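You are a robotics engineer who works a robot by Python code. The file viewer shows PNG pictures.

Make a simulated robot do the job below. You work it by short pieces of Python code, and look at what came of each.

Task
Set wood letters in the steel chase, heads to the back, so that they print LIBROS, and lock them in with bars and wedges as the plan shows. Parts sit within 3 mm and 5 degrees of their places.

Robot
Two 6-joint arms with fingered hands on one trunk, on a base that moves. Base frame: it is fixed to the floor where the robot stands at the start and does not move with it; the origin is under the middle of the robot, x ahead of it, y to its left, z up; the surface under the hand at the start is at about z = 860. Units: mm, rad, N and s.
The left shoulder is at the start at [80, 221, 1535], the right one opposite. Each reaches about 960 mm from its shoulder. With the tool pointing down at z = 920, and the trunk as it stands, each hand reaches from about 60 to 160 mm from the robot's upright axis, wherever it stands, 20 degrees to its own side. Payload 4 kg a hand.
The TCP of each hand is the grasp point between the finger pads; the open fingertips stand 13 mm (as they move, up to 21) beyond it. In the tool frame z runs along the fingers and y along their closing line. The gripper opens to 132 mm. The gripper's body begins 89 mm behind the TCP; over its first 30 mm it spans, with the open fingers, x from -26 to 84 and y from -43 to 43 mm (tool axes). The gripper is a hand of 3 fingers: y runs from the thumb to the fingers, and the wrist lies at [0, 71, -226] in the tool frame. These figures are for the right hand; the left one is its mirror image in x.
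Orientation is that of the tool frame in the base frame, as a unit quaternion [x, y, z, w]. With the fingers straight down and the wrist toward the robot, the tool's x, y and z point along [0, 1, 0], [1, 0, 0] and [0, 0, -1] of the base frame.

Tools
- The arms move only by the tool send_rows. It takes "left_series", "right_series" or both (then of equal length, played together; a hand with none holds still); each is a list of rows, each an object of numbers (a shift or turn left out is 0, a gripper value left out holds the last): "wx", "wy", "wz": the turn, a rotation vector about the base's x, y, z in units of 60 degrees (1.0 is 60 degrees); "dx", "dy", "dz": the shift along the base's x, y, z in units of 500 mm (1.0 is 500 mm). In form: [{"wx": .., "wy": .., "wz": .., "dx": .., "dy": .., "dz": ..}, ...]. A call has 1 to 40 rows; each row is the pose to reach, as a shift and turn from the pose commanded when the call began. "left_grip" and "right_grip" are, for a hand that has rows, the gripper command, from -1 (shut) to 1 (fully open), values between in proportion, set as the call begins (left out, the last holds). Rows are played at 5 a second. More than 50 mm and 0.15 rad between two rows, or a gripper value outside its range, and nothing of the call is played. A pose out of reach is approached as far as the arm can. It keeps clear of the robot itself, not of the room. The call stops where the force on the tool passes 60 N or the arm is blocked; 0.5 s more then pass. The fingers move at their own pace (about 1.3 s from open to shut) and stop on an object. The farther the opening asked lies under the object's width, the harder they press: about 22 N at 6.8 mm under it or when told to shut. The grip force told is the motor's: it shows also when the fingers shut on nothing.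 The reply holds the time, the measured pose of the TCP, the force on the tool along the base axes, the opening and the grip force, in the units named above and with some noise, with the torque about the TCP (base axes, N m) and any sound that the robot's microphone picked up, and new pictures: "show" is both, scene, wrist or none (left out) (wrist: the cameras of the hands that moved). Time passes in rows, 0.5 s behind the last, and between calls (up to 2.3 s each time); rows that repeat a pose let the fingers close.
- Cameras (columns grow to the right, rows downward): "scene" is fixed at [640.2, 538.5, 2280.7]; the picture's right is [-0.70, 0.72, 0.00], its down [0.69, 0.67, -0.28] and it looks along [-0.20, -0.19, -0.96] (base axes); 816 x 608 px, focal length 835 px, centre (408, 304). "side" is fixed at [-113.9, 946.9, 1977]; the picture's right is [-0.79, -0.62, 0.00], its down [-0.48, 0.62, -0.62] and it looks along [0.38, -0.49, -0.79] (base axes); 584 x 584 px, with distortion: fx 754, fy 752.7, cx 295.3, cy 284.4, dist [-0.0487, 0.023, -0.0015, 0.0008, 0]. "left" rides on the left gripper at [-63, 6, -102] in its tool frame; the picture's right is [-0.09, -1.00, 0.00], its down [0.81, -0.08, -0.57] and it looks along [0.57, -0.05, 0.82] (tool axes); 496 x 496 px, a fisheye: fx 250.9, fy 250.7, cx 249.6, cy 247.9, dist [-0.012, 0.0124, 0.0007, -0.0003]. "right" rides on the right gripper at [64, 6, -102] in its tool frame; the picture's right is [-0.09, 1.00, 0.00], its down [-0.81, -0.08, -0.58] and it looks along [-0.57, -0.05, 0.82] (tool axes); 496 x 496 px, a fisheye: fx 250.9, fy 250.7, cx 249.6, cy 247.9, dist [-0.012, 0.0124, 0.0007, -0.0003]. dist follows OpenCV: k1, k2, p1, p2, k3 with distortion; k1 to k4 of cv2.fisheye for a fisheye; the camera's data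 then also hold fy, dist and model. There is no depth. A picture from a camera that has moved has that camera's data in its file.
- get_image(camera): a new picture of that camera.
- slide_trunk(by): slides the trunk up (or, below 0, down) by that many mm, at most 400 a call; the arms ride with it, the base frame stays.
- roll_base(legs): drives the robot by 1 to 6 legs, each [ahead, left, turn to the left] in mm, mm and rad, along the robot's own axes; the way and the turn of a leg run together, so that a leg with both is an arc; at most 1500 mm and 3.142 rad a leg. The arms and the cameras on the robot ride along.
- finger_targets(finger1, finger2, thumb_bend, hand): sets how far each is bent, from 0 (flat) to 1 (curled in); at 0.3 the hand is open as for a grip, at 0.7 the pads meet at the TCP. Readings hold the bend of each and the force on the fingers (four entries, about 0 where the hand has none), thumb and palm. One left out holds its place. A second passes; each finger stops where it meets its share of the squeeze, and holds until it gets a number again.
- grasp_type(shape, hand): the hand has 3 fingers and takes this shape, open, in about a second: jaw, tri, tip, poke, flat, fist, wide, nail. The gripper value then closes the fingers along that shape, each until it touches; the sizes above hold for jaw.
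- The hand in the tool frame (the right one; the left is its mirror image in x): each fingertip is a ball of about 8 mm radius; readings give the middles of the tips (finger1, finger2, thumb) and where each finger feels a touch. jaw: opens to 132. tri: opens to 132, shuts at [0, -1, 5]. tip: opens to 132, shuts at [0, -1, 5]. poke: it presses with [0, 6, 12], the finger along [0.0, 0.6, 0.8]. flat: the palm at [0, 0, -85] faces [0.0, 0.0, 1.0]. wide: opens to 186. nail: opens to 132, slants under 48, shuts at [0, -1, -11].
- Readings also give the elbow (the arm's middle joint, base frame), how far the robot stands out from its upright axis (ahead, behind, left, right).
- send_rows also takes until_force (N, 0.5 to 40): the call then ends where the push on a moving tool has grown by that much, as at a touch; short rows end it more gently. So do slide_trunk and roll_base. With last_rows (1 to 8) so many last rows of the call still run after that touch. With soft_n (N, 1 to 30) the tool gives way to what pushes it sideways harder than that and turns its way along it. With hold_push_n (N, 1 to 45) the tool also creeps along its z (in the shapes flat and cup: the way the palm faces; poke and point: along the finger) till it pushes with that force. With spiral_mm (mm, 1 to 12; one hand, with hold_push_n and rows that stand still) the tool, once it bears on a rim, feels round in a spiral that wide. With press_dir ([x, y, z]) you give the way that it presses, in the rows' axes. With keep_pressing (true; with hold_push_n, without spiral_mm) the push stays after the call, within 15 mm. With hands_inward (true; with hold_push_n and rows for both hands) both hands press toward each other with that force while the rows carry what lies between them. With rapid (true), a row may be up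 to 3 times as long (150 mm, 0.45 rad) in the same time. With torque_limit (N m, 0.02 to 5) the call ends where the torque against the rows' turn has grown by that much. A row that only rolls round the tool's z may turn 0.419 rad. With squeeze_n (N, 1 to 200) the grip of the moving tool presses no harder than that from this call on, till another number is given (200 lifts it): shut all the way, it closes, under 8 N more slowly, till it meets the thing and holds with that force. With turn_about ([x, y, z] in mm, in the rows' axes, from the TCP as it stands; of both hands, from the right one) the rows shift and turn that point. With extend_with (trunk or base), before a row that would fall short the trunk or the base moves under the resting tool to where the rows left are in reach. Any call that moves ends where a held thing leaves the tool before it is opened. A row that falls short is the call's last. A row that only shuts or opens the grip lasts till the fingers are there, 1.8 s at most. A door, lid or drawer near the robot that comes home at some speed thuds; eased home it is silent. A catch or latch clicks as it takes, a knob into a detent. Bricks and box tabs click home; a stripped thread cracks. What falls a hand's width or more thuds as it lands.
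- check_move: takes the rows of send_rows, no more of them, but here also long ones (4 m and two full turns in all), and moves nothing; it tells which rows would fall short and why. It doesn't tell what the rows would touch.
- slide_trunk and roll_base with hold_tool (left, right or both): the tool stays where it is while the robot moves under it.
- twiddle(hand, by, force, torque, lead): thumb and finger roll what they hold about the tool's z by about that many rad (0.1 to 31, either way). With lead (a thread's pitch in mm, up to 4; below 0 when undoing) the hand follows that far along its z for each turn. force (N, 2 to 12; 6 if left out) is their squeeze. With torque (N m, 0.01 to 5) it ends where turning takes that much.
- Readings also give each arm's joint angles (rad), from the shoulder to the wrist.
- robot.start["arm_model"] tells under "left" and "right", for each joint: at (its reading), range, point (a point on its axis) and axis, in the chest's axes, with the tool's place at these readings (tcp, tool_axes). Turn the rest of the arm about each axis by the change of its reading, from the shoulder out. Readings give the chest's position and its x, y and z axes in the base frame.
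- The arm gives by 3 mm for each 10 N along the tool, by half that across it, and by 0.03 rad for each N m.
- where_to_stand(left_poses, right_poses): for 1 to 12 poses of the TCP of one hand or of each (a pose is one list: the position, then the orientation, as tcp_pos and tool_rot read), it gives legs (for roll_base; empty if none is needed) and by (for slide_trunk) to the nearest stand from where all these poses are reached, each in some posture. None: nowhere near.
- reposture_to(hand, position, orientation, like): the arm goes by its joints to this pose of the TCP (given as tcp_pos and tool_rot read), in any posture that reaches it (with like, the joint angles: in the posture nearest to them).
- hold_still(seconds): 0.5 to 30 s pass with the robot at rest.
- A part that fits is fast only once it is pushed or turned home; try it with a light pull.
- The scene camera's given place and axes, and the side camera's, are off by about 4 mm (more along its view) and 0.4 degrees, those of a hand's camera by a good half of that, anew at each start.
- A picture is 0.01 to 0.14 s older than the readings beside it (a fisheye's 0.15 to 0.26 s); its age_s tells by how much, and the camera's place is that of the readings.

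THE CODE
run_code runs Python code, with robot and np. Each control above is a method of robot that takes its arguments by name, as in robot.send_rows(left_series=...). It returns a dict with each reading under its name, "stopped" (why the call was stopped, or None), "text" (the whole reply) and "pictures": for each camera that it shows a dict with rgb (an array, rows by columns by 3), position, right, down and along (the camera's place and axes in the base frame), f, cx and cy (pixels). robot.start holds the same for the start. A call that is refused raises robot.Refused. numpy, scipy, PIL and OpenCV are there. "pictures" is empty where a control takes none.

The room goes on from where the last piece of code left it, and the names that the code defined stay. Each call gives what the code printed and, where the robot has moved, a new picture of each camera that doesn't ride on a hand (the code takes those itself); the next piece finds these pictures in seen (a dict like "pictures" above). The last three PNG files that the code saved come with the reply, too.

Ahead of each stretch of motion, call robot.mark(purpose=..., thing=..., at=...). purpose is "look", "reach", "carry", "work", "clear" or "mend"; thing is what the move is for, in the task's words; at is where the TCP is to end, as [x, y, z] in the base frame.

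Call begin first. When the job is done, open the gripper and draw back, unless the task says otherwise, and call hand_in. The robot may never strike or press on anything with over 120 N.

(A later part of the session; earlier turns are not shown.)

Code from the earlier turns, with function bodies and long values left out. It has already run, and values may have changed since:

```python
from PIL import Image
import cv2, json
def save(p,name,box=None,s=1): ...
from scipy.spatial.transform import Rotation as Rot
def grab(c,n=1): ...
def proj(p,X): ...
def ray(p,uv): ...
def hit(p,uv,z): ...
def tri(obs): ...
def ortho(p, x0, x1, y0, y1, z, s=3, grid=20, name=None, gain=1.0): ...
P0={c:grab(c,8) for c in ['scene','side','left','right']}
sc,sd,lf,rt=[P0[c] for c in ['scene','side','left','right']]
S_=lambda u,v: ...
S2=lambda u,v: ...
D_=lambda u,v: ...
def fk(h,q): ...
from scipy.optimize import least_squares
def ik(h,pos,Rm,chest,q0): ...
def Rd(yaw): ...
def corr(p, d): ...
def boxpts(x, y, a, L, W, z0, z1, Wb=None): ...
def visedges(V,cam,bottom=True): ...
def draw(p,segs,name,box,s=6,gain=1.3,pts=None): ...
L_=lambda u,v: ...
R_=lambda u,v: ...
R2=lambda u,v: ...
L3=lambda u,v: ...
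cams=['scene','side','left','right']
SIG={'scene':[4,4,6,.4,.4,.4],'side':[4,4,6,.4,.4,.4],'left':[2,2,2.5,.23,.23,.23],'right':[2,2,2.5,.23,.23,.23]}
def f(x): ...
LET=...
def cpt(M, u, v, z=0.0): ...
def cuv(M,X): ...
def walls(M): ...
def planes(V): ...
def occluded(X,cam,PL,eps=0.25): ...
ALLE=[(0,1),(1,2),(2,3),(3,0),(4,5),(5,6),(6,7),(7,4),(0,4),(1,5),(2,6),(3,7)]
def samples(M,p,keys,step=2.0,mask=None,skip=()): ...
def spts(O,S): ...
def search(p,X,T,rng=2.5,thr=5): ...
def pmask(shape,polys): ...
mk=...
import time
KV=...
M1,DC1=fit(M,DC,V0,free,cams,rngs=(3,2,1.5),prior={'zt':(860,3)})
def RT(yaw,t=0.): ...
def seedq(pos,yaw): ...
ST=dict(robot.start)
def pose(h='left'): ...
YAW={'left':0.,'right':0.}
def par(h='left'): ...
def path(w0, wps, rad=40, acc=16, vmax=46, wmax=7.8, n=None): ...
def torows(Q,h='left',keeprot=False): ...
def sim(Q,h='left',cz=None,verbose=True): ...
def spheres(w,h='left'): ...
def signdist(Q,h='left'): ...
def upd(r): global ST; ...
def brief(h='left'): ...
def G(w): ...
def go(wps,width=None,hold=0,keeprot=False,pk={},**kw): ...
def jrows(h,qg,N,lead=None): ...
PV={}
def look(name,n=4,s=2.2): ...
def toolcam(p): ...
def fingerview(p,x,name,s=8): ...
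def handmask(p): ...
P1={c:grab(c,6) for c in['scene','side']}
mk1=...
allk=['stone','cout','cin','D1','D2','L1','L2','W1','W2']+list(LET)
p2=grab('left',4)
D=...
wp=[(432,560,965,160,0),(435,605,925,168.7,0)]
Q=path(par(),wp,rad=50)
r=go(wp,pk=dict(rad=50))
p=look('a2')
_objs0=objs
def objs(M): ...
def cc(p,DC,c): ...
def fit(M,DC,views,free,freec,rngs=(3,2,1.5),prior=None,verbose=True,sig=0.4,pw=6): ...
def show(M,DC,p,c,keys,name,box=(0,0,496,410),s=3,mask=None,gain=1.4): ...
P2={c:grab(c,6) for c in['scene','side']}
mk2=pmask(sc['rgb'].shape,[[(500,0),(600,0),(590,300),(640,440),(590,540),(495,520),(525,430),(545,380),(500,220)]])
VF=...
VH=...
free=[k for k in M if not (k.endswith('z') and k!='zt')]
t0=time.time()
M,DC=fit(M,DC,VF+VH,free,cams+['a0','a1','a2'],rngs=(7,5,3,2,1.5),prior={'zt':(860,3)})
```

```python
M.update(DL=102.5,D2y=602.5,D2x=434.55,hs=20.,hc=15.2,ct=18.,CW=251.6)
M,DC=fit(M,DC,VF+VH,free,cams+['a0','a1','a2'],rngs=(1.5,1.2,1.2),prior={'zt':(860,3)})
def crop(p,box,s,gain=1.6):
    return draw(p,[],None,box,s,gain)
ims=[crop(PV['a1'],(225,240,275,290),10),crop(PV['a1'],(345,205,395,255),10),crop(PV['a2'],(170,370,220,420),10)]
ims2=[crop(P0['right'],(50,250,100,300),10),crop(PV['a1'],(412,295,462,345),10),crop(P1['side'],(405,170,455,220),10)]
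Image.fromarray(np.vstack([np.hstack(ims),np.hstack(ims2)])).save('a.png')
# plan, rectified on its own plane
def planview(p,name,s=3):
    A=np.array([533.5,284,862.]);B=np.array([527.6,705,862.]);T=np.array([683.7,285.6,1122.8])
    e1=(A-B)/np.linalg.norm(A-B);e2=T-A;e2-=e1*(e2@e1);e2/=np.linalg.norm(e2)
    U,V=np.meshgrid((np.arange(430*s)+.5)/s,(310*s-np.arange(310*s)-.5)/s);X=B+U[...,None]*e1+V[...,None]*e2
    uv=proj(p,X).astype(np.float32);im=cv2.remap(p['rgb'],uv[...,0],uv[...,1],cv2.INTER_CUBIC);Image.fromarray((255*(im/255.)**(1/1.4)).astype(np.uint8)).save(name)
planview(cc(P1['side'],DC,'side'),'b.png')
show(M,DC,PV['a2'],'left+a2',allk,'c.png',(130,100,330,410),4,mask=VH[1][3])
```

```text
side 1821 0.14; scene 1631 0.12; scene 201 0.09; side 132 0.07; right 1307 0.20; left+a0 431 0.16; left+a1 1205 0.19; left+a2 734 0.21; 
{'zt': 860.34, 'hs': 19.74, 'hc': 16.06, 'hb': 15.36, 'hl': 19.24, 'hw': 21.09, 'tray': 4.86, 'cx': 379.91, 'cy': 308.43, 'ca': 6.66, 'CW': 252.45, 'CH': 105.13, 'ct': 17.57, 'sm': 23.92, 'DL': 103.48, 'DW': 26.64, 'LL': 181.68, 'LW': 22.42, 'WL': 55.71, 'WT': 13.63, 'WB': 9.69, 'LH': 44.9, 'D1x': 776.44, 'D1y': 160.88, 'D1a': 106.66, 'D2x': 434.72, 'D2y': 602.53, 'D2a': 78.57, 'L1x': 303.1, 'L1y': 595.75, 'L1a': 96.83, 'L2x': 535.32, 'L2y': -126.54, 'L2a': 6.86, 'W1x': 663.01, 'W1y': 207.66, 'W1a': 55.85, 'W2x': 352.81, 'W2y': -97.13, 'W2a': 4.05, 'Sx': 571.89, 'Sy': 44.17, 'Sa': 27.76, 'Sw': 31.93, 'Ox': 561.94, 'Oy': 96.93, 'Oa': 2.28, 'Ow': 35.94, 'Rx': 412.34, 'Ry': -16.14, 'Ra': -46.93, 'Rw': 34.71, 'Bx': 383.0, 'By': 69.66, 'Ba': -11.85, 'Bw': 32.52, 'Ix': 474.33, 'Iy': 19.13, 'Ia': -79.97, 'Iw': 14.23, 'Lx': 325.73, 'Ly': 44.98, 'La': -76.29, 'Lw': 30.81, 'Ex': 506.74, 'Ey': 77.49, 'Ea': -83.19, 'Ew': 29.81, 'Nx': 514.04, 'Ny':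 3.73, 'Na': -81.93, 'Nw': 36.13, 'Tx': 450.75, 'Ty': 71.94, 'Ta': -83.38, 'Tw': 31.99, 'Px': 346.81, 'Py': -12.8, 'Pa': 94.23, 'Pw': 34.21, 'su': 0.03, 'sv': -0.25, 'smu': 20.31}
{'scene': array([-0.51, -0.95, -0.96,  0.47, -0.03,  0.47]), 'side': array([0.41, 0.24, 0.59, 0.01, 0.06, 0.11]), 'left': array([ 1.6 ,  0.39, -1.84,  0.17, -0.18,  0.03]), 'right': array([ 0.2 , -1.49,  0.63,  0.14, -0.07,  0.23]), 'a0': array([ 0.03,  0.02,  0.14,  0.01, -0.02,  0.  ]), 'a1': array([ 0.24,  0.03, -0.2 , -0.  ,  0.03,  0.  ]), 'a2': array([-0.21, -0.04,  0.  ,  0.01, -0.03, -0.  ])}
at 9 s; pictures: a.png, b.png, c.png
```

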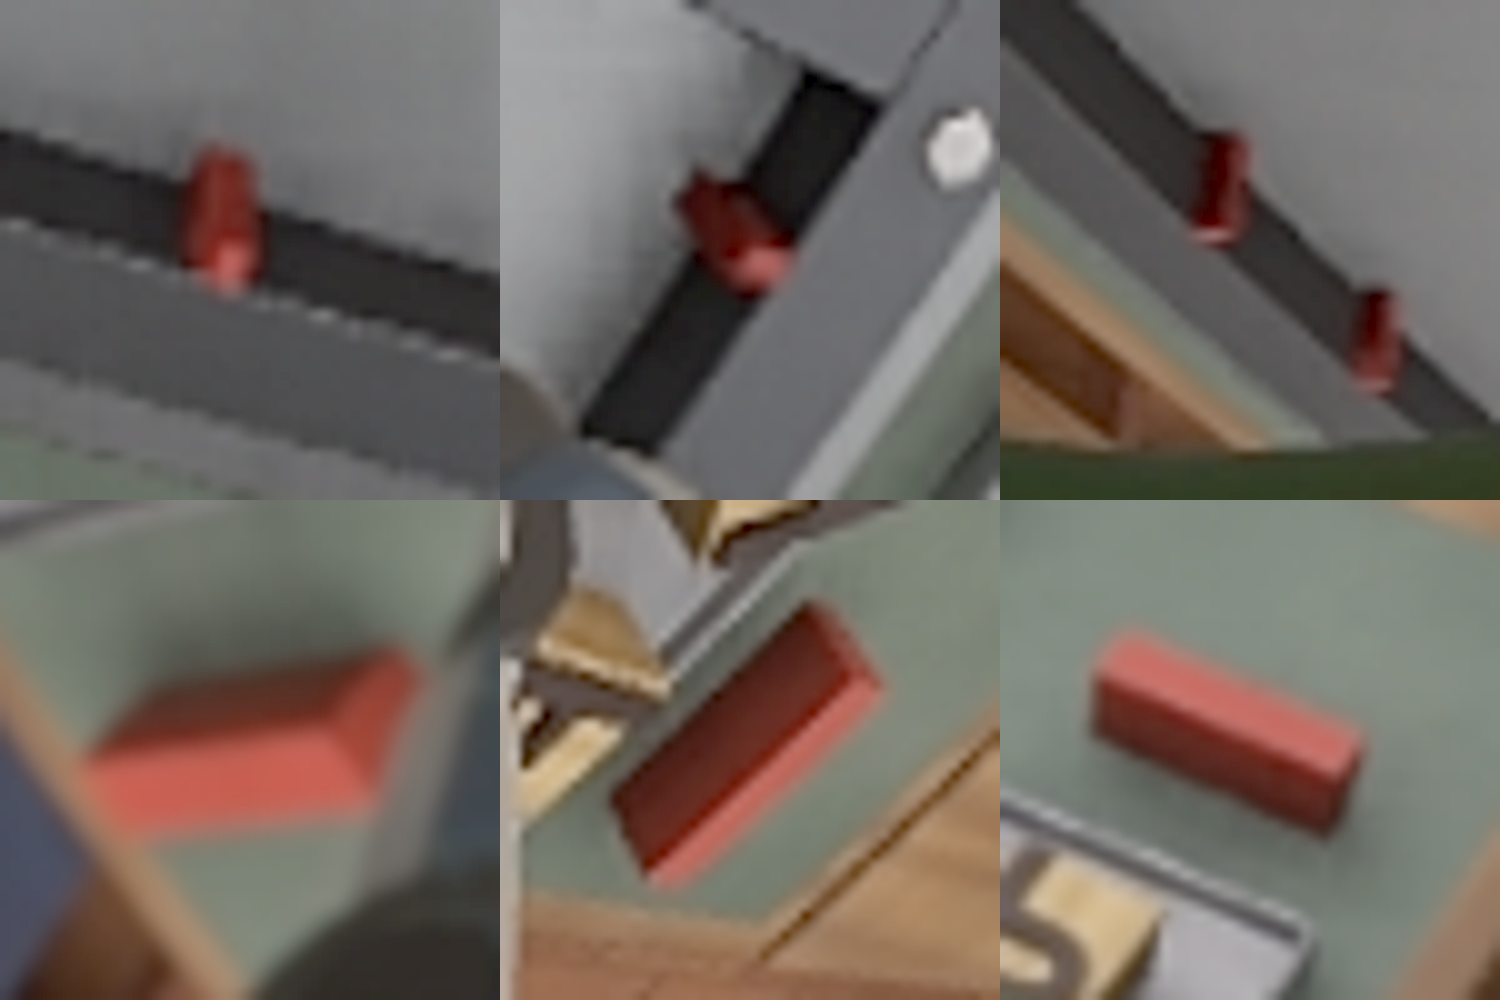

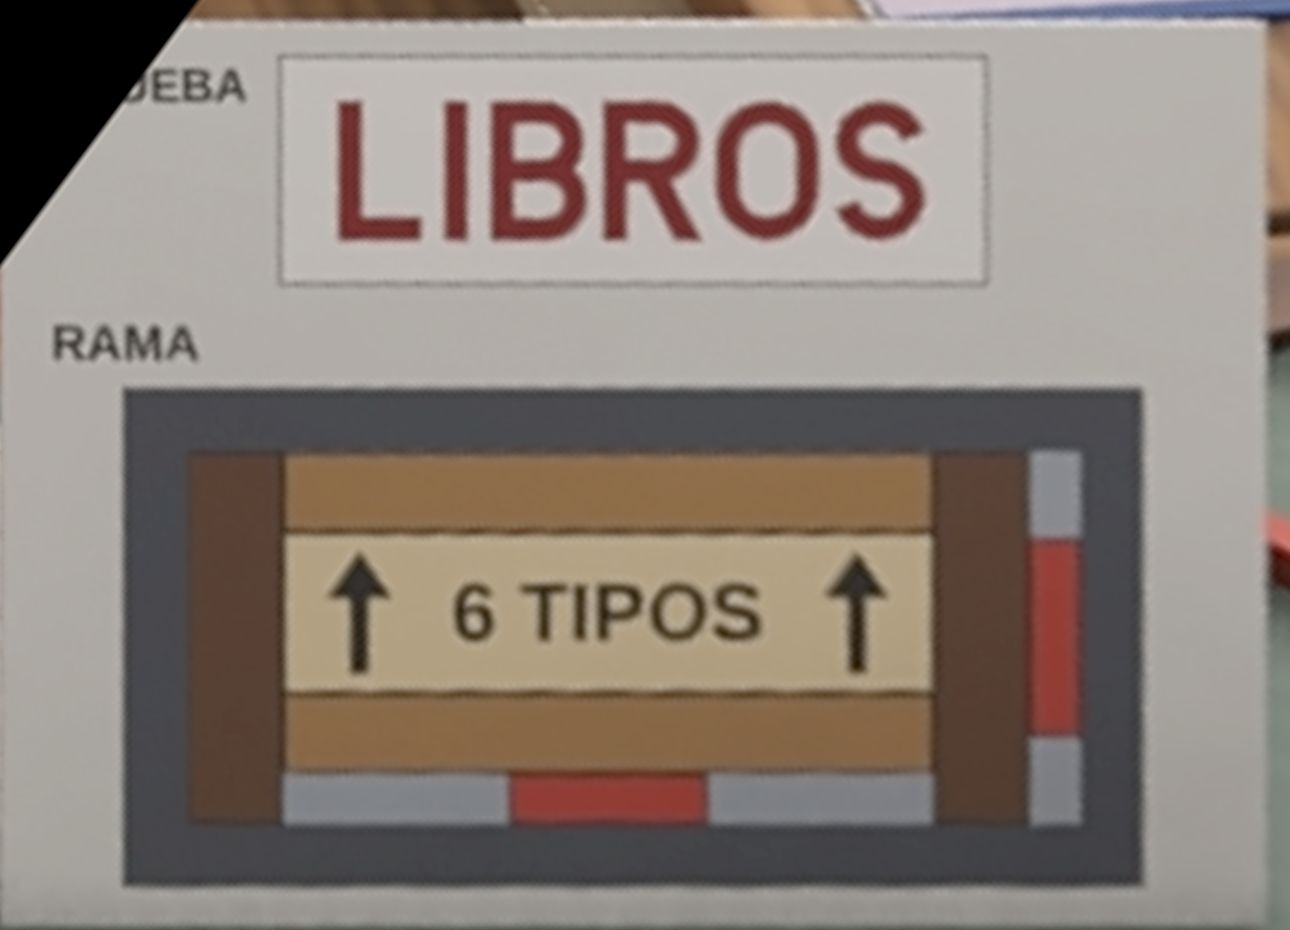

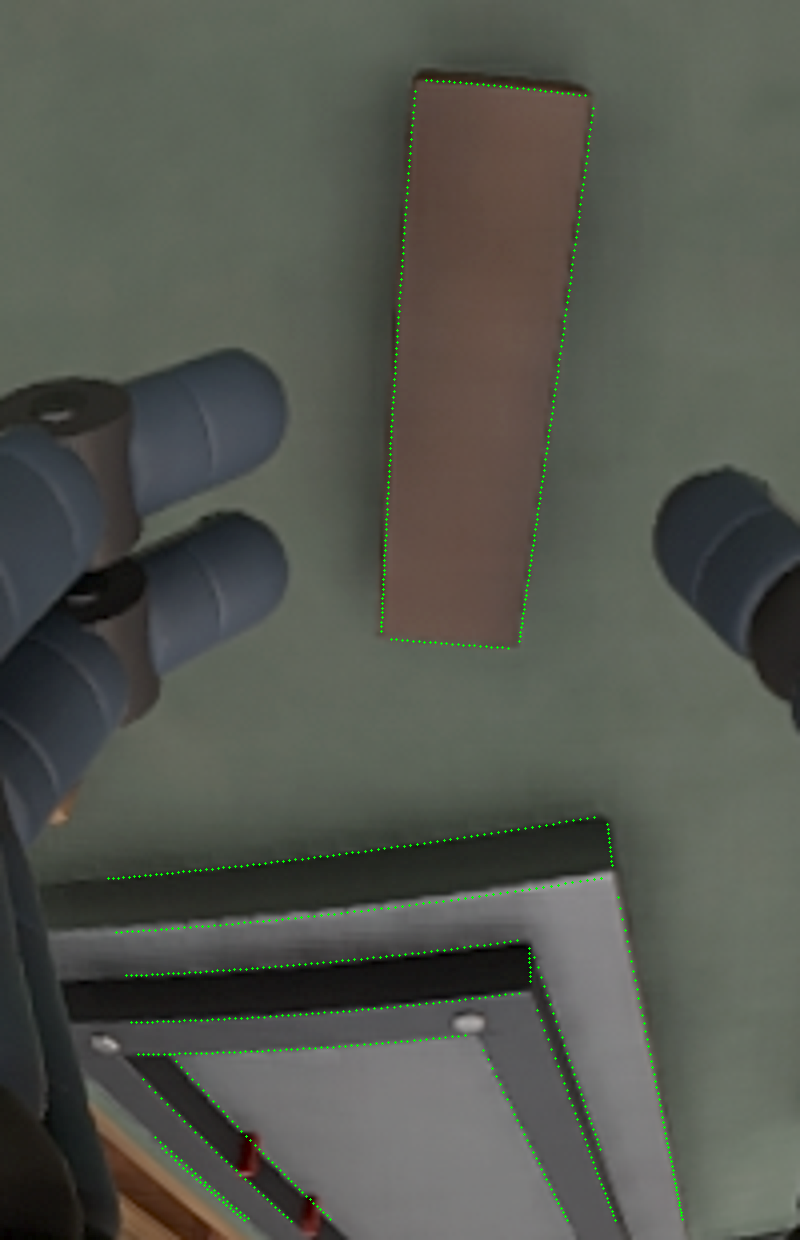

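```python
robot.mark(purpose='reach',thing='dark bar (left)',at=[434.7,602.5,876])
r=go([(434.7,602.6,895,168.57,0,20,10),(434.7,602.5,876.3,168.57,0,8)],width=38)
assert not r['stopped'] and abs(pose()[0][2]-876.3)<2
def shut(n=10,rows=1):
    r=upd(robot.send_rows(left_series=[{}]*rows,left_grip=-1,squeeze_n=n));brief();return r
r=shut(12)
p=look('a3')
```

```text
t 10.2 stop: None | pose [434.9  603.8  886.4  168.87   0.43] F [-3.1, -2.7, 24.2] T [0.25, 0.54, 0.06] w 38.0 gf 0.1 tips [[-11.9, 23.9, 2.1], [11.9, 27.3, 5.3], [-0.1, -28.2, 4.3]] ff [24.1, 0.0, 0.1, 0.0, 0.0, 0.0] chest z 1535.1
   ["left joints allow a turn about the tool's z of: [1.396, -0.873]"]
Traceback (most recent call last):
  File "code22", line 4, in <module>
    assert not r['stopped'] and abs(pose()[0][2]-876.3)<2
           ^^^^^^^^^^^^^^^^^^^^^^^^^^^^^^^^^^^^^^^^^^^^^^
AssertionError
at 10 s; pictures: scene, side
```

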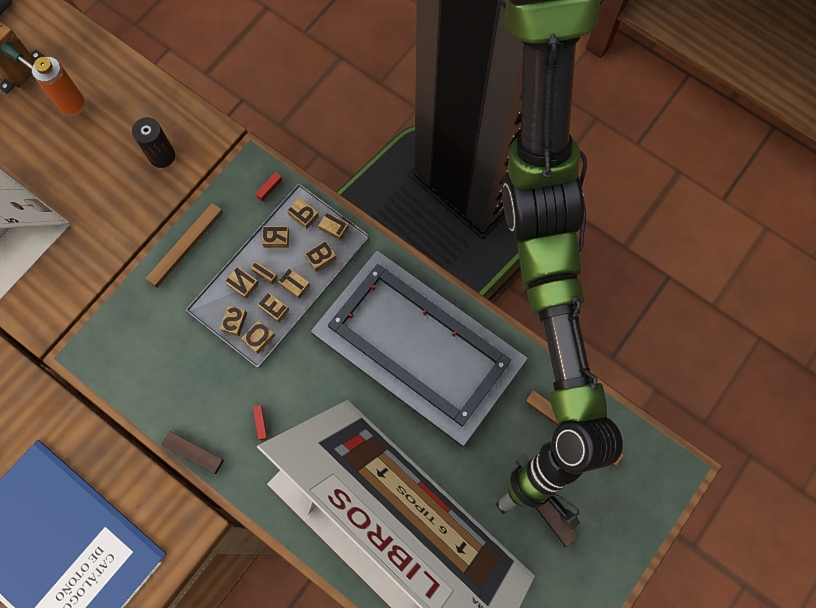

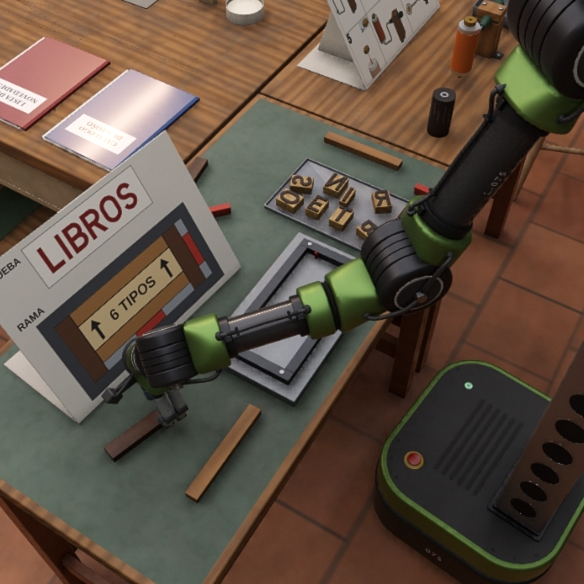

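```python
print(ST['text'])
p=look('a3')
P3={c:grab(c,4) for c in['scene','side']}
ims=[crop(P3['scene'],(480,430,620,570),5,1.3),crop(P3['side'],(80,350,220,490),5,1.3)]
Image.fromarray(np.hstack(ims)).save('a.png')
```

```text
time: 10.2
left_tcp_pos: [434.9, 603.8, 886.4]
left_tool_rot: [-0.635, 0.772, 0.009, 0.005]
left_wrist_force: [-3.1, -2.7, 24.2]
left_wrist_torque: [0.25, 0.54, 0.06]
left_gripper_width: 38.0
left_grip_force: 0.1
left_shape: jaw
left_bend: [0.61, 0.59, 0.59]
left_finger forces: [24.1, 0.0, 0.1, 0.0, 0.0, 0.0]
left_fingertips: [[-11.9, 23.9, 2.1], [11.9, 27.3, 5.3], [-0.1, -28.2, 4.3]]
left_touch: [[-7.8, 21.8, 10.6], -, -]
left_joint angles: [0.941, 0.316, 0.0, 1.134, 0.665, -1.19, 1.827]
left_elbow: [169.2, 346.5, 1190.8]
right_tcp_pos: [374.4, -503.9, 1150.2]
right_tool_rot: [0.811, 0.346, 0.189, 0.432]
right_wrist_force: [0.7, 0.5, -0.2]
right_wrist_torque: [0.0, 0.0, -0.01]
right_gripper_width: 131.8
right_grip_force: 0.0
right_shape: jaw
right_bend: [0.3, 0.3, 0.3]
right_finger forces: [0.0, 0.0, 0.1, 0.0, 0.0, 0.1]
right_fingertips: [[11.7, 73.6, 5.2], [-11.9, 74.0, 5.0], [0.3, -75.4, 4.1]]
right_joint angles: [0.764, -0.199, 0.0, 2.416, 0.007, -1.929, -0.002]
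right_elbow: [52.4, -198.3, 1160.3]
left joints allow a turn about the tool's z of: [1.396, -0.873]
trunk travel left (down, up): [-788.0, 52.0]
robot x, y, heading: [1.3, 2.2, -0.0]
stands out: [504.0, 290.0, 691.0, 557.0]
chest position: [-1.9, -4.2, 1535.1]
chest axes: [[1.0, 0.0001, 0.0005], [-0.0001, 1.0, 0.002], [-0.0005, -0.002, 1.0]]
at 10 s; pictures: l.png, a.png
```

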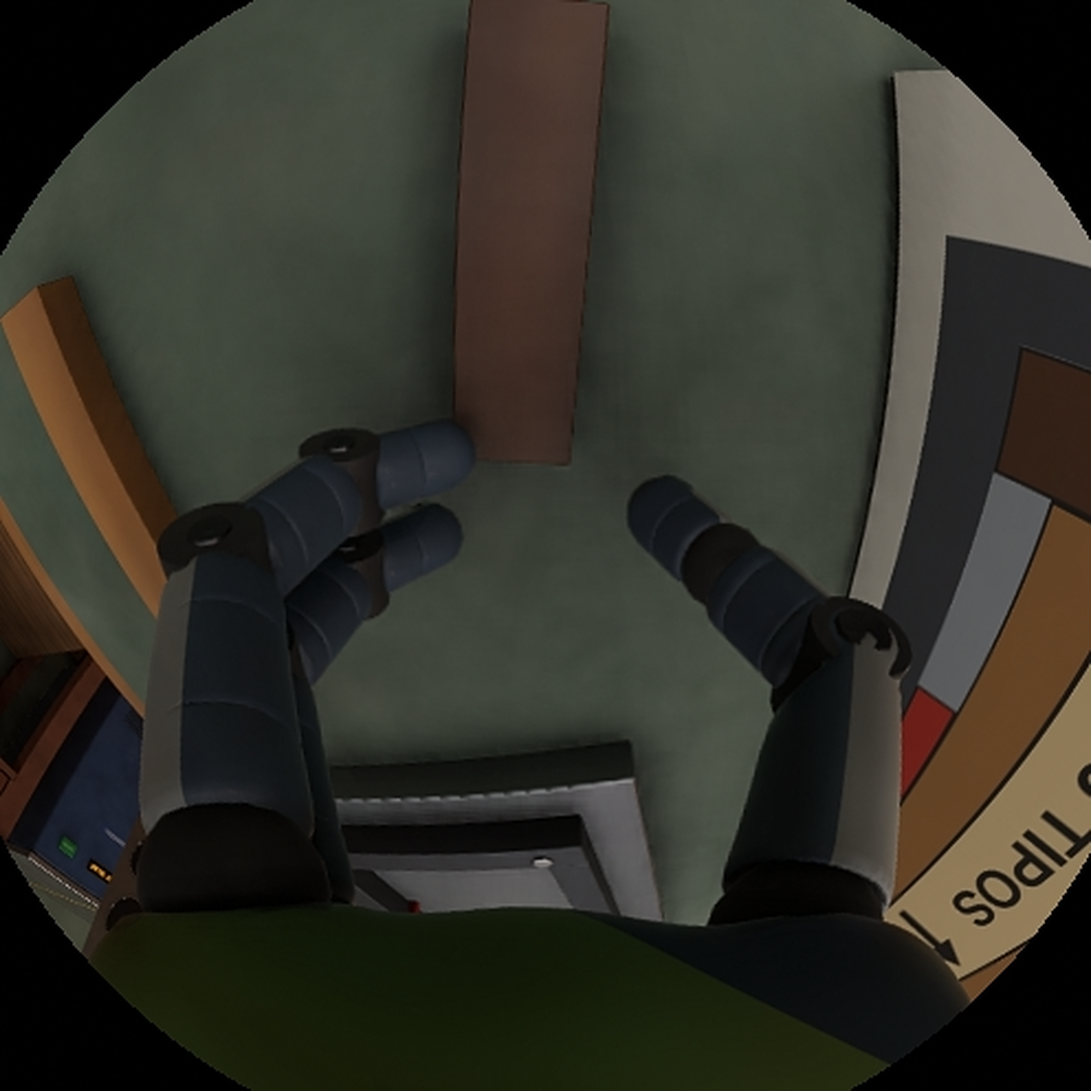

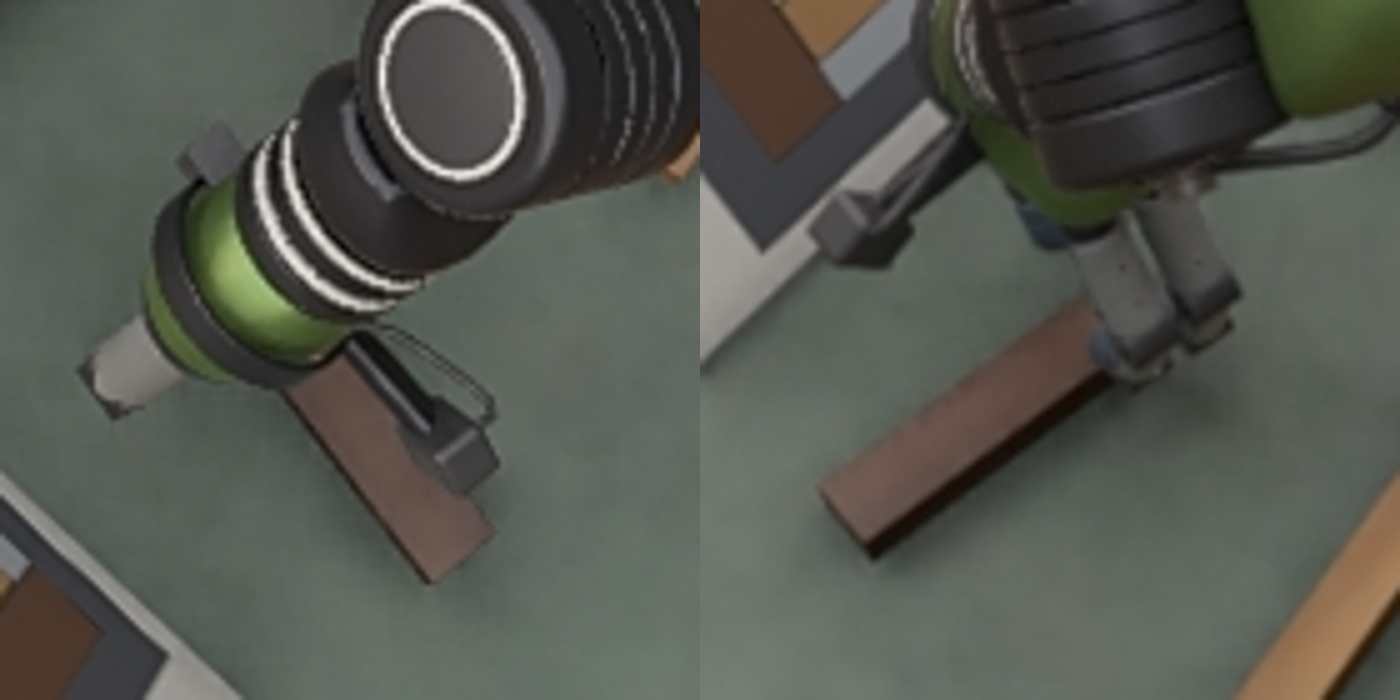

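```python
q=cc(p,DC,'left')
cs=[hit(q,(np.array(uv)/2.2-0.5),875.8) for uv in [(570,464),(608,3),(472,0)]];print(cs)
d=cs[1]-cs[0];a=np.degrees(np.arctan2(d[1],d[0]));e2=np.array([-d[1],d[0],0])/np.linalg.norm(d);c=(cs[0]+cs[1])/2+e2*13.3
M.update(D2x=c[0],D2y=c[1],D2a=a)
M,DC=fit(M,DC,[(p,'left+a3',['D2','L1','stone','cout','cin'],handmask(p))],['D2x','D2y','D2a'],['a3'],rngs=(4,2,1.5))
show(M,DC,p,'left+a3',allk,'a.png',s=2,mask=handmask(p))
show(M,DC,P3['scene'],'scene',allk,'b.png',(130,150,640,560),2.6)
```

```text
[array([440.63, 610.33, 875.8 ]), array([457.96, 712.58, 875.8 ]), array([431.9 , 716.44, 875.8 ])]
left+a3 567 0.30; 
{'D2x': 436.46, 'D2y': 663.16, 'D2a': 80.73}
{'a3': array([ 0.27, -0.36,  0.48,  0.05,  0.07,  0.03])}
at 10 s; pictures: a.png, b.png
```

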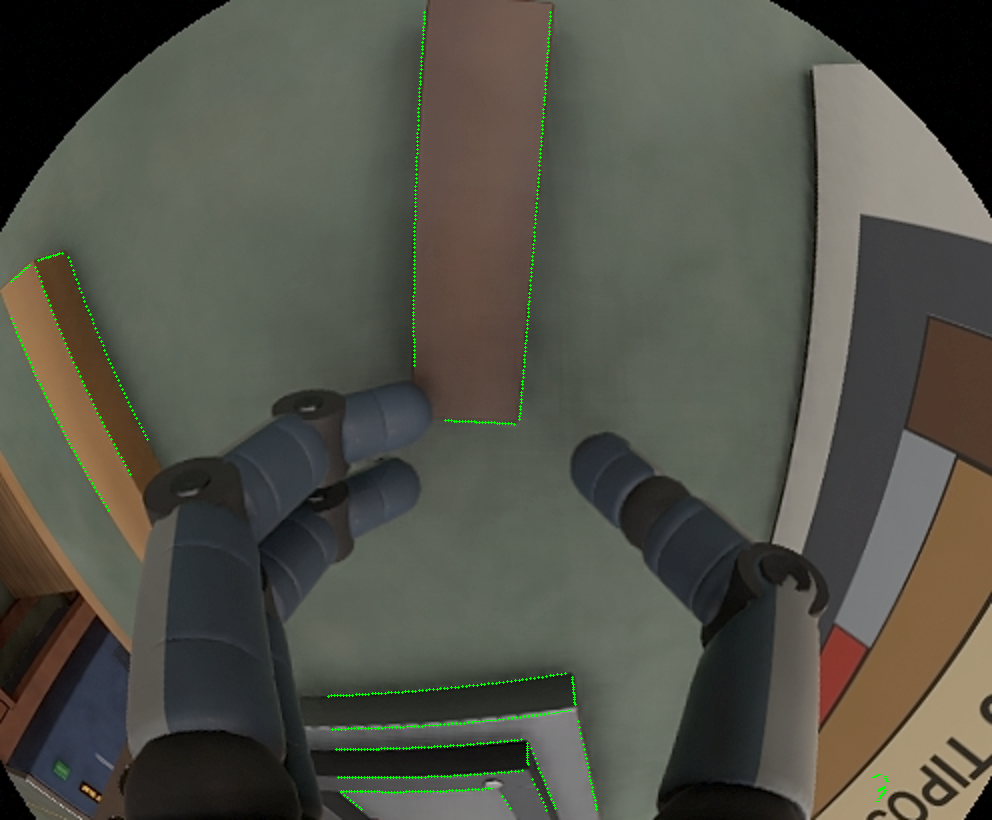

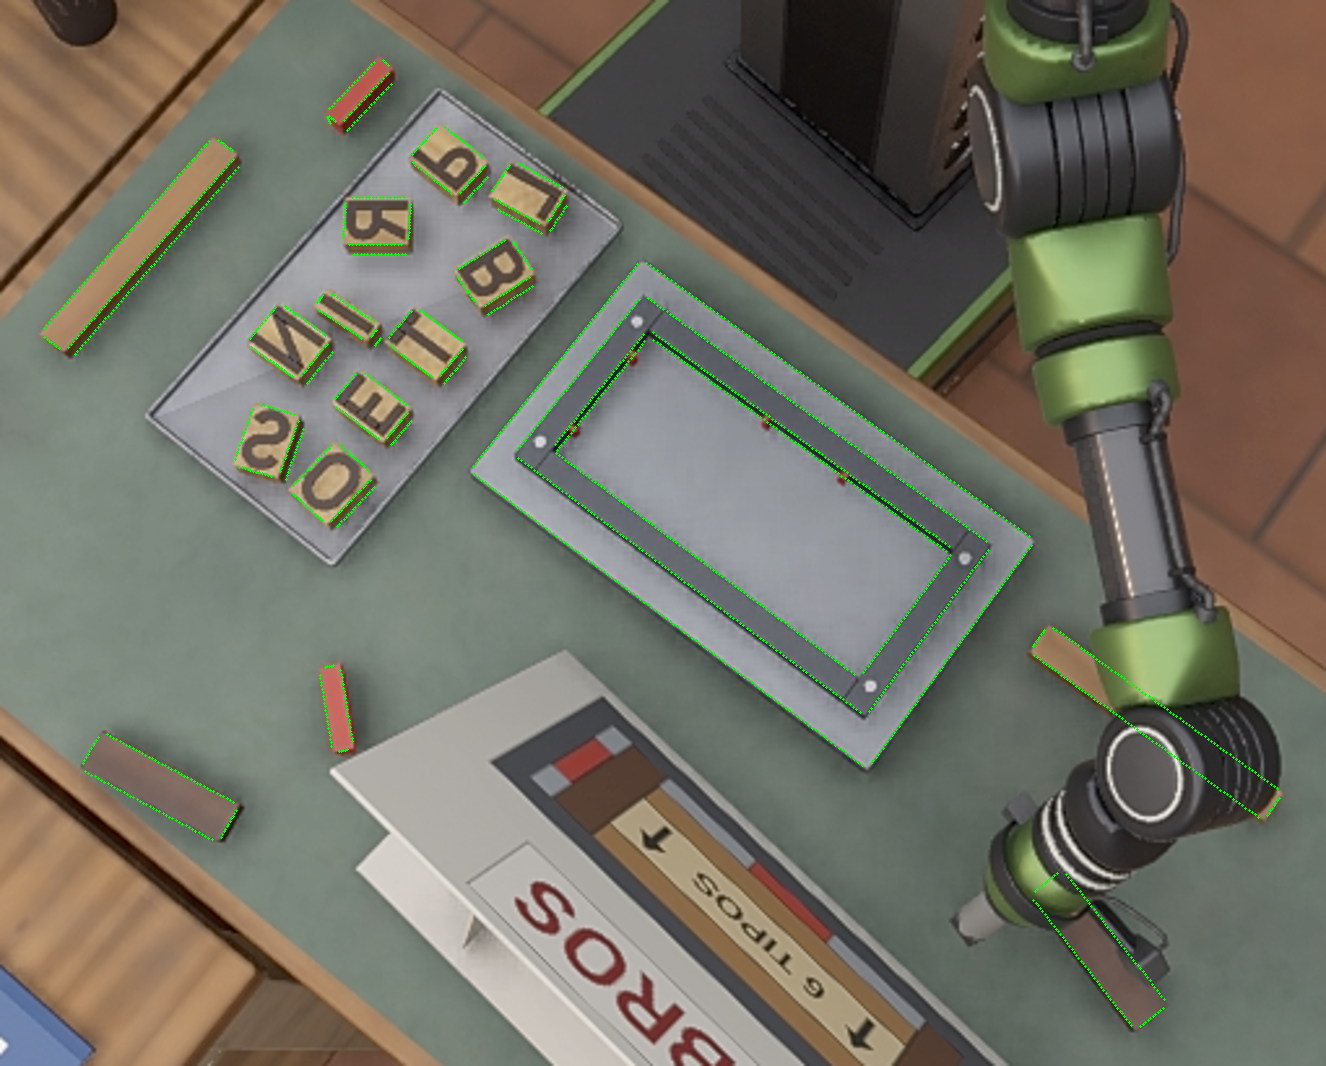

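```python
CMD=np.array([434.7,602.5,876.3,168.57,0])
def rowsfrom(Q,w0):
    Rc=RT(w0[3],w0[4]);rows=[];prev=np.zeros(3)
    for w in Q:
        rv=Rot.from_matrix(RT(w[3],w[4])@Rc.T).as_rotvec();a=np.linalg.norm(rv)
        if a>1e-6:
            alt=rv*(a-2*np.pi)/a
            if np.linalg.norm(alt-prev)<np.linalg.norm(rv-prev): rv=alt
        prev=rv;d=(w[:3]-w0[:3])/500;r=rv/(np.pi/3)
        rows.append(dict(dx=float(d[0]),dy=float(d[1]),dz=float(d[2]),wx=float(r[0]),wy=float(r[1]),wz=float(r[2])))
    return rows
def go(wps,width=None,hold=0,pre=0,base='meas',pk={},check=False,**kw):
    global CMD
    w0=par() if base=='meas' else CMD
    Q=path(w0,wps,**pk)
    if hold: Q=np.vstack([Q]+[Q[-1:]]*hold)
    if pre: Q=np.vstack([w0[None]]*pre+[Q])
    assert len(Q)<=40,len(Q)
    rows=torows(Q) if base=='meas' else rowsfrom(Q,w0)
    if check:
        o=sim(Q);sd_=signdist(Q);print('sign',round(sd_,1));assert sd_>8
        if o[:,7].max()>1:
            ck=robot.check_move(left_series=rows)['text'];print(ck);assert 'every row is in reach' in ck
    if width is not None: kw['left_grip']=G(width)
    r=upd(robot.send_rows(left_series=rows,**kw))
    k=np.argmin(np.linalg.norm(Q[:,:3]-pose()[0],axis=1)) if r['stopped'] else -1
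    YAW['left']=Q[k][3];CMD=par() if r['stopped'] else Q[-1].copy()
    brief();print('   rows',len(Q),'err',par()-Q[-1]);return r
def shut(n=10,rows=1):
    r=upd(robot.send_rows(left_series=[{}]*rows,left_grip=-1,squeeze_n=n));brief();return r
robot.mark(purpose='mend',thing='dark bar (left)',at=[436.5,663.2,897])
r=go([(434.7,602.5,902,168.57,0,20,8),(436.5,663.2,897,170.7,0,30)],width=44,base='cmd')
p=look('a4')
M,DC=fit(M,DC,[(p,'left+a4',['D2','L1','stone','cout','cin'],handmask(p))],['D2x','D2y','D2a'],['a4'],rngs=(3,1.5,1.2))
show(M,DC,p,'left+a4',allk,'l.png',s=2.4,mask=handmask(p))
```

```text
t 11.9 stop: None | pose [437.   663.9  895.6  170.83   0.  ] F [0.9, 0.0, 0.6] T [0.01, 0.04, 0.03] w 43.0 gf 0.1 tips [[-11.8, 30.5, 4.6], [11.5, 30.1, 5.1], [-0.1, -30.4, 3.8]] ff [0.0, 0.0, 0.0, 0.0, 0.1, 0.0] chest z 1535.5
   ["left joints allow a turn about the tool's z of: [0.698, -0.873]"]
   rows 5 err [ 0.5   0.7  -1.4   0.13  0.  ]
left+a4 552 0.26; 
{'D2x': 435.58, 'D2y': 662.78, 'D2a': 82.77}
{'a4': array([ 0.18, -0.26, -0.04,  0.02,  0.03,  0.01])}
at 12 s; pictures: scene, side, l.png
```

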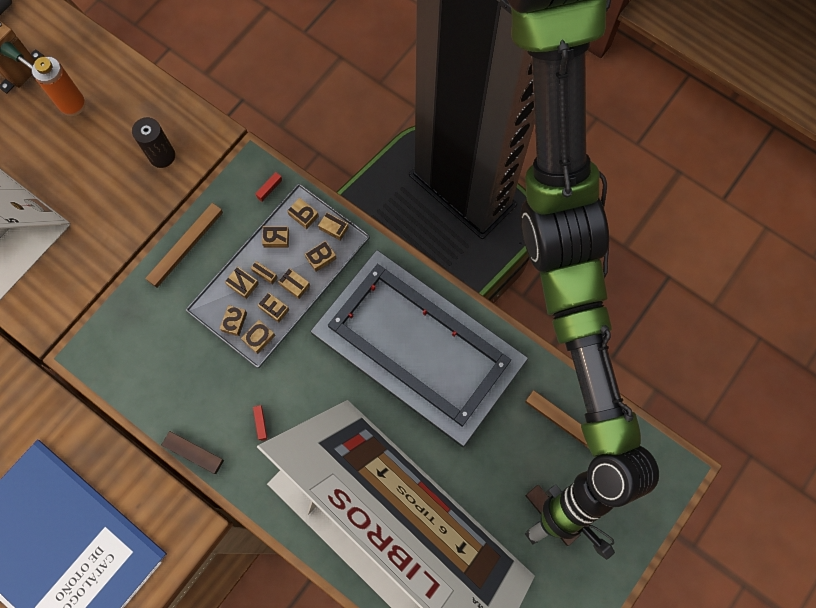

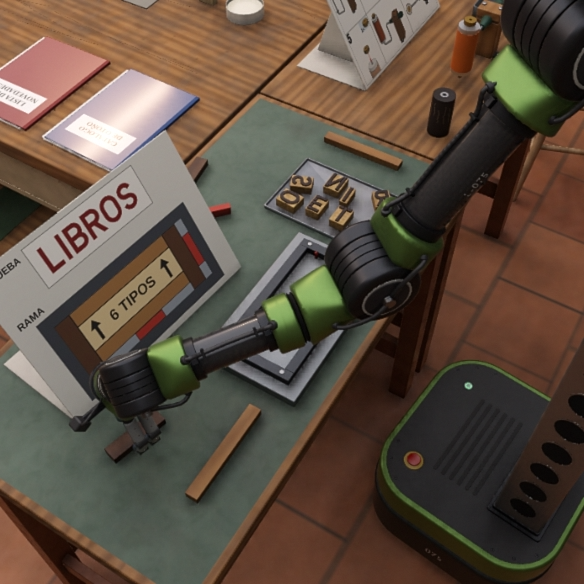

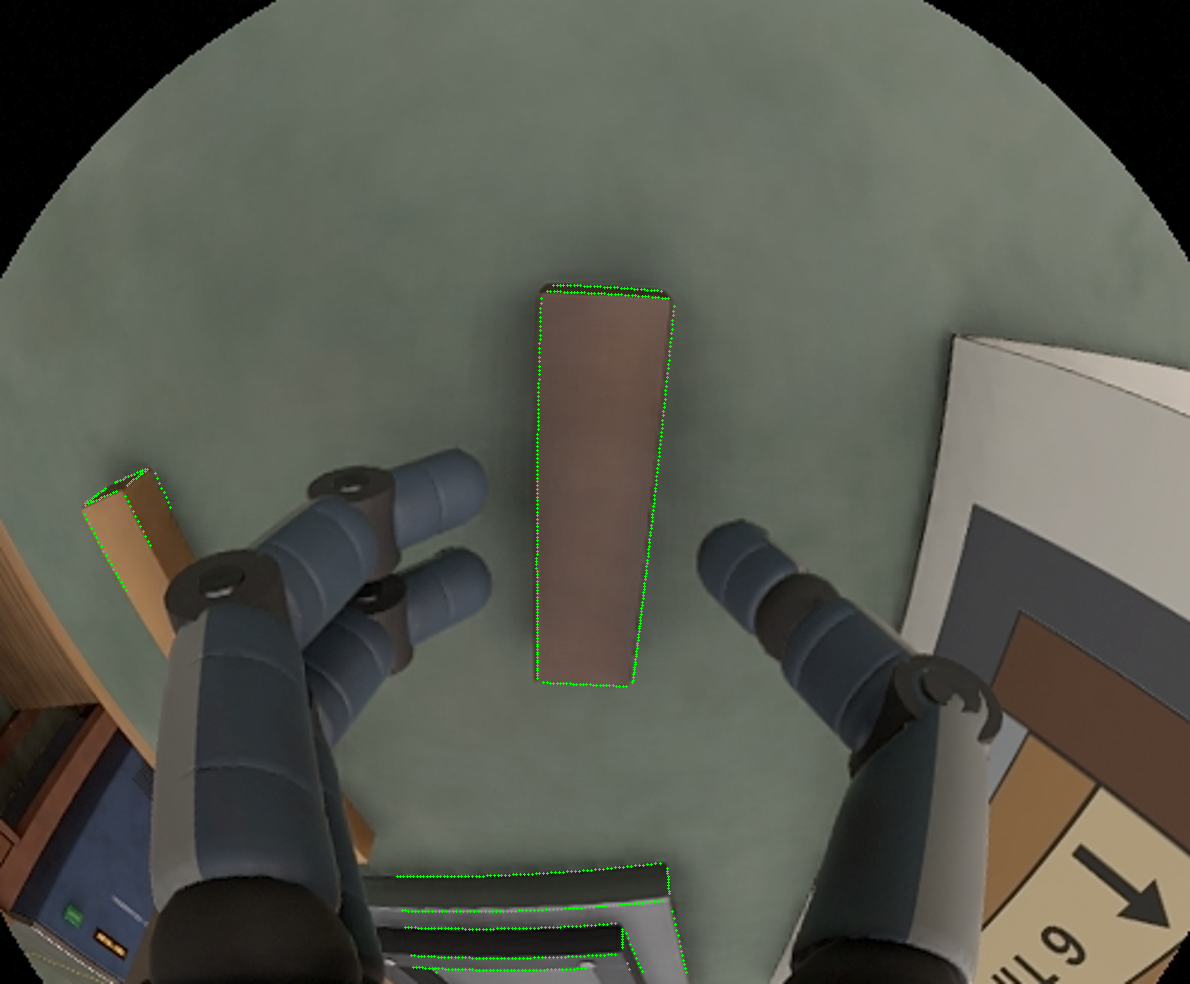

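```python
robot.mark(purpose='reach',thing='dark bar (left)',at=[435.6,662.8,876.3])
r=go([(435.6,662.8,876.3,172.77,0,7)],until_force=5)
assert not r['stopped'] and abs(pose()[0][2]-876.3)<2.5
r=shut(12)
p=look('a5')
DIM={'D':('DL','DW','hb','DW'),'L1':('LL','LW','hb','LW'),'L2':('LL','LW','hb','LW'),'W':('WL','WT','hw','WB')}
def dims(k):
    if k in('D1','D2'): return M['DL'],M['DW'],M['hb'],M['DW']
    if k in('L1','L2'): return M['LL'],M['LW'],M['hb'],M['LW']
    if k in('W1','W2'): return M['WL'],M['WT'],M['hw'],M['WB']
    return M['LH'],M[k+'w'],M['hl'],M[k+'w']
def objT(k):
    V=objs(M)[k];return V[:4].mean(0),Rot.from_euler('z',M[k+'a'],degrees=True).as_matrix()   # origin: middle of the top face
def fitbox(p,c,k,t0,Rm,mask=None,sig6=(2,2,.7,1,1,2),rngs=(4,2,1.5,1.2),name=None,toponly=False,box=(100,60,400,400)):
    L,W,H,Wb=dims(k);B=boxpts(0,0,0,L,W,-H,0,Wb);q=cc(p,DC,c);d=np.zeros(6)
    place=lambda d:(t0+Rm@d[:3],Rm@Rot.from_rotvec(np.radians(d[3:])).as_matrix())
    for rng in rngs:
        t,R=place(d);V=t+B@R.T;PL=[planes(V)];I=[];J=[];TT=[]
        for i,j in ALLE[:4] if toponly else ALLE:
            a,b=proj(q,V[i]),proj(q,V[j]);l=np.linalg.norm(a-b)
            if l<6: continue
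            tt=np.linspace(2.5/l,1-2.5/l,int(l/1.5));X=V[i]+(V[j]-V[i])*tt[:,None];ok=~occluded(X,q['position'],PL,0.02);uv=proj(q,X)
            if i>=4:
                e=(b-a)/l;dd=proj(q,V[i-4]+(V[j-4]-V[i-4])*tt[:,None])-uv;ok&=np.abs(dd[:,0]*e[1]-dd[:,1]*e[0])>3
            ok&=(uv.min(1)>5)&(uv.max(1)<490)
            if mask is not None: ok&=~mask[np.clip(uv[:,1].astype(int),0,495),np.clip(uv[:,0].astype(int),0,495)]
            I+=[i]*ok.sum();J+=[j]*ok.sum();TT+=list(tt[ok])
        TT=np.array(TT)[:,None];Xl=B[I]+(B[J]-B[I])*TT;T=(B[J]-B[I]);T/=np.linalg.norm(T,axis=1)[:,None]
        m,n,ok=search(q,t+Xl@R.T,T@R.T,rng);Xl,m,n=Xl[ok],m[ok],n[ok]
        def f(d):
            t,R=place(d);e=((proj(q,t+Xl@R.T)-m)*n).sum(1)/0.4
            return np.r_[np.sign(e)*np.sqrt(2*np.log1p(e*e/2)),3*d/sig6]
        s=least_squares(f,d);d=s.x
    t,R=place(d);print('fitbox',k,'n',len(Xl),'med %.2f'%(np.median(abs(s.fun[:-6]))*.4),'d',d)
    if name:
        im=draw(q,[],None,box,3.5,1.4)
        for uv in proj(q,t+Xl@R.T):
            w=(uv+0.5-np.array(box[:2]))*3.5-0.5;cv2.circle(im,(int(round(w[0])),int(round(w[1]))),1,(0,255,0),-1)
        Image.fromarray(im).save(name)
    return t,R
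HELD={}
def sethold(k,t,R):
    p0,Rc=pose();HELD.update(k=k,t=Rc.T@(t-p0),R=Rc.T@R)
    print('in hand',HELD['t'],'axis yaw in tool %.2f'%np.degrees(np.arctan2(HELD['R'][1,0],HELD['R'][0,0])),'up',HELD['R'][:,2].round(3).tolist())
def heldpose():
    p0,Rc=pose();return p0+Rc@HELD['t'],Rc@HELD['R']
t,R=fitbox(p,'left','D2',*objT('D2'),mask=handmask(p),sig6=(2,2,.3,.5,.5,2),name='l.png');sethold('D2',t,R)
```

```text
t 13.1 stop: None | pose [435.2  662.8  878.   172.87  -0.14] F [-0.7, 0.1, 0.0] T [-0.03, 0.0, 0.03] w 43.0 gf 0.1 tips [[-11.8, 30.5, 4.6], [11.5, 30.1, 5.1], [-0.1, -30.4, 3.8]] ff [0.0, 0.1, 0.0, 0.1, 0.0, 0.0] chest z 1535.7
   ["left joints allow a turn about the tool's z of: [0.698, -0.873]"]
   rows 3 err [-0.4   0.    1.7   0.1  -0.14]
t 14.5 stop: None | pose [435.2  662.7  877.6  172.87  -0.14] F [0.8, 1.4, 0.2] T [-0.02, -0.01, 0.02] w 24.1 gf 12.2 tips [[-12.1, 20.0, 5.3], [12.0, 20.6, 5.3], [-0.5, -18.8, 3.1]] ff [5.9, 5.9, 0.0, 0.1, 11.8, 0.0] chest z 1535.7
   ["left joints allow a turn about the tool's z of: [0.698, -0.873]"]
fitbox D2 n 192 med 0.30 d [-0.22  1.12 -0.47  0.15 -0.05 -0.48]
in hand [0.1  0.76 2.37] axis yaw in tool -179.42 up [-0.005, -0.005, -1.0]
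at 15 s; pictures: scene, side, l.png
```

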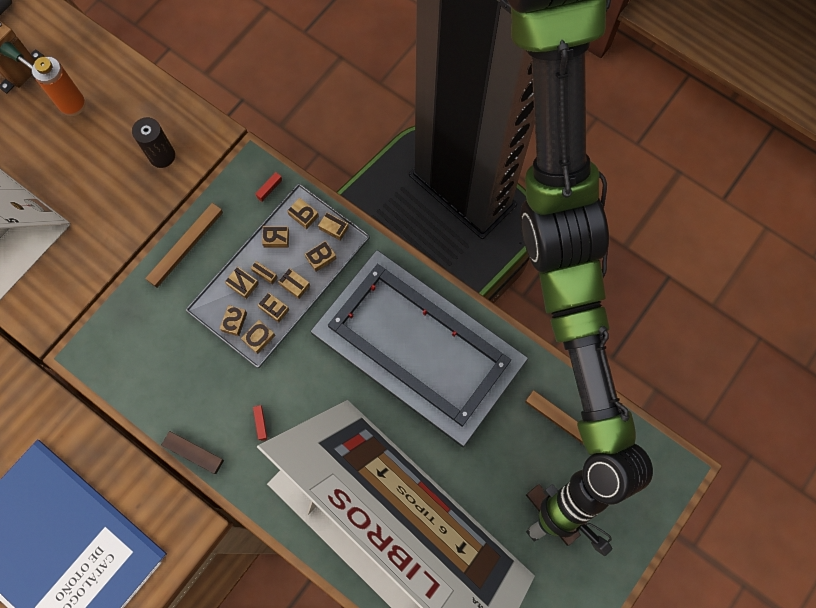

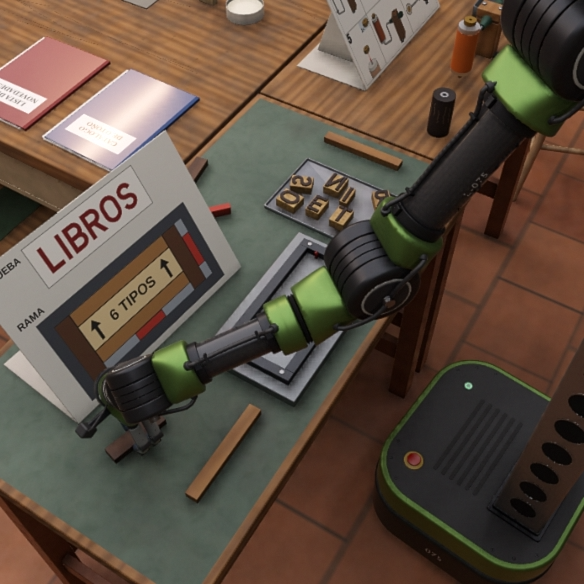

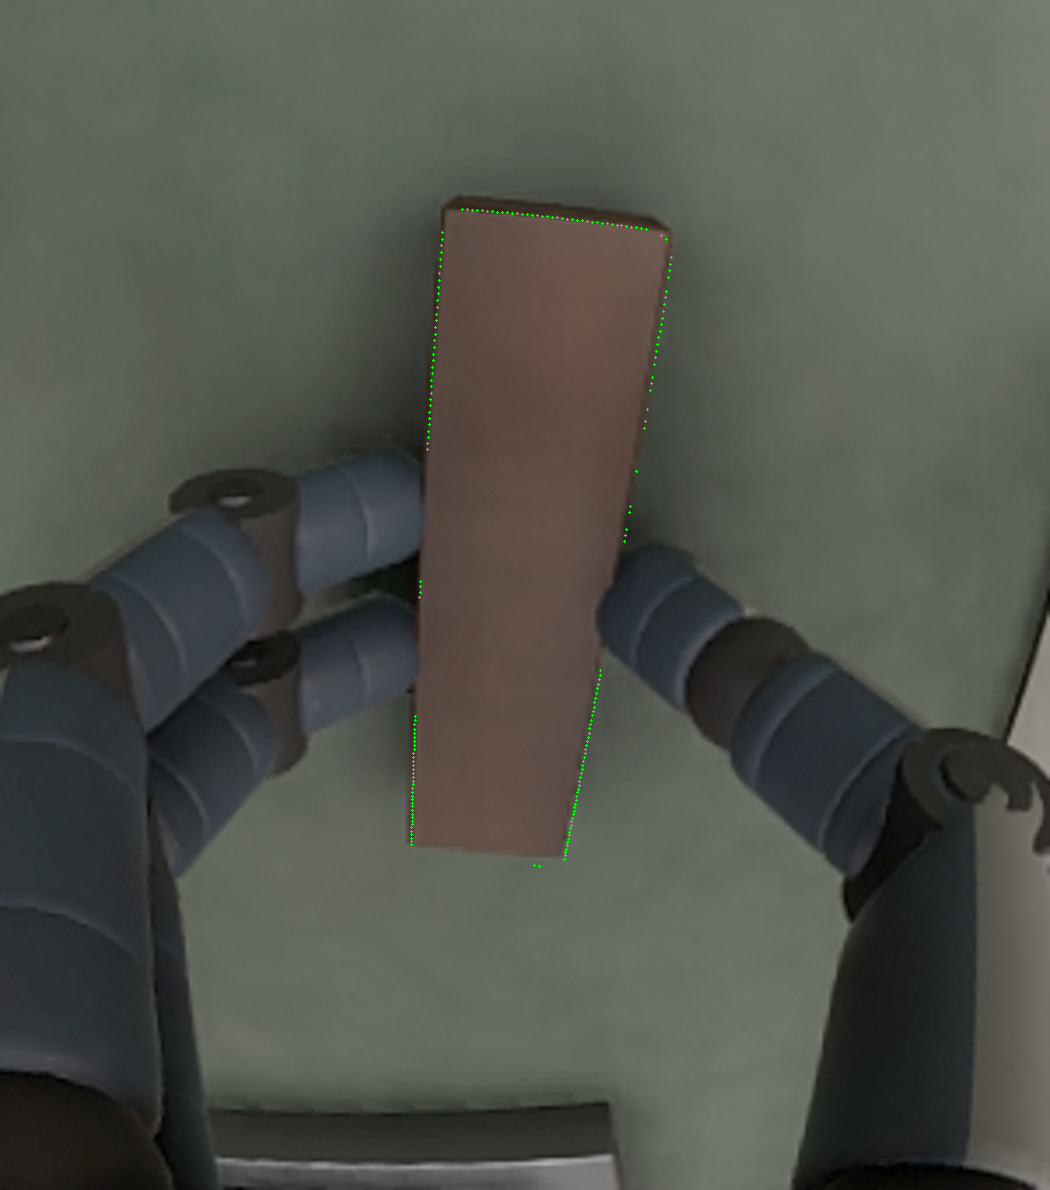

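```python
_,DC=fit(M,DC,[(p,'left+a5',['L1','stone','cout','cin'],handmask(p))],[],['a5'],rngs=(3,1.5,1.2))
t,R=fitbox(p,'left+a5','D2',*objT('D2'),mask=handmask(p),sig6=(2,2,2,3,3,2),rngs=(6,5,3,2,1.2),name='l.png')
show(M,DC,p,'left+a5',allk,'a.png',s=2.6,mask=handmask(p))
```

```text
left+a5 236 0.26; 
{}
{'a5': array([-0.21,  0.78, -0.38, -0.12, -0.04, -0.05])}
fitbox D2 n 241 med 0.19 d [ 0.17  1.43 -2.45 -0.89  1.79 -0.21]
at 15 s; pictures: l.png, a.png
```

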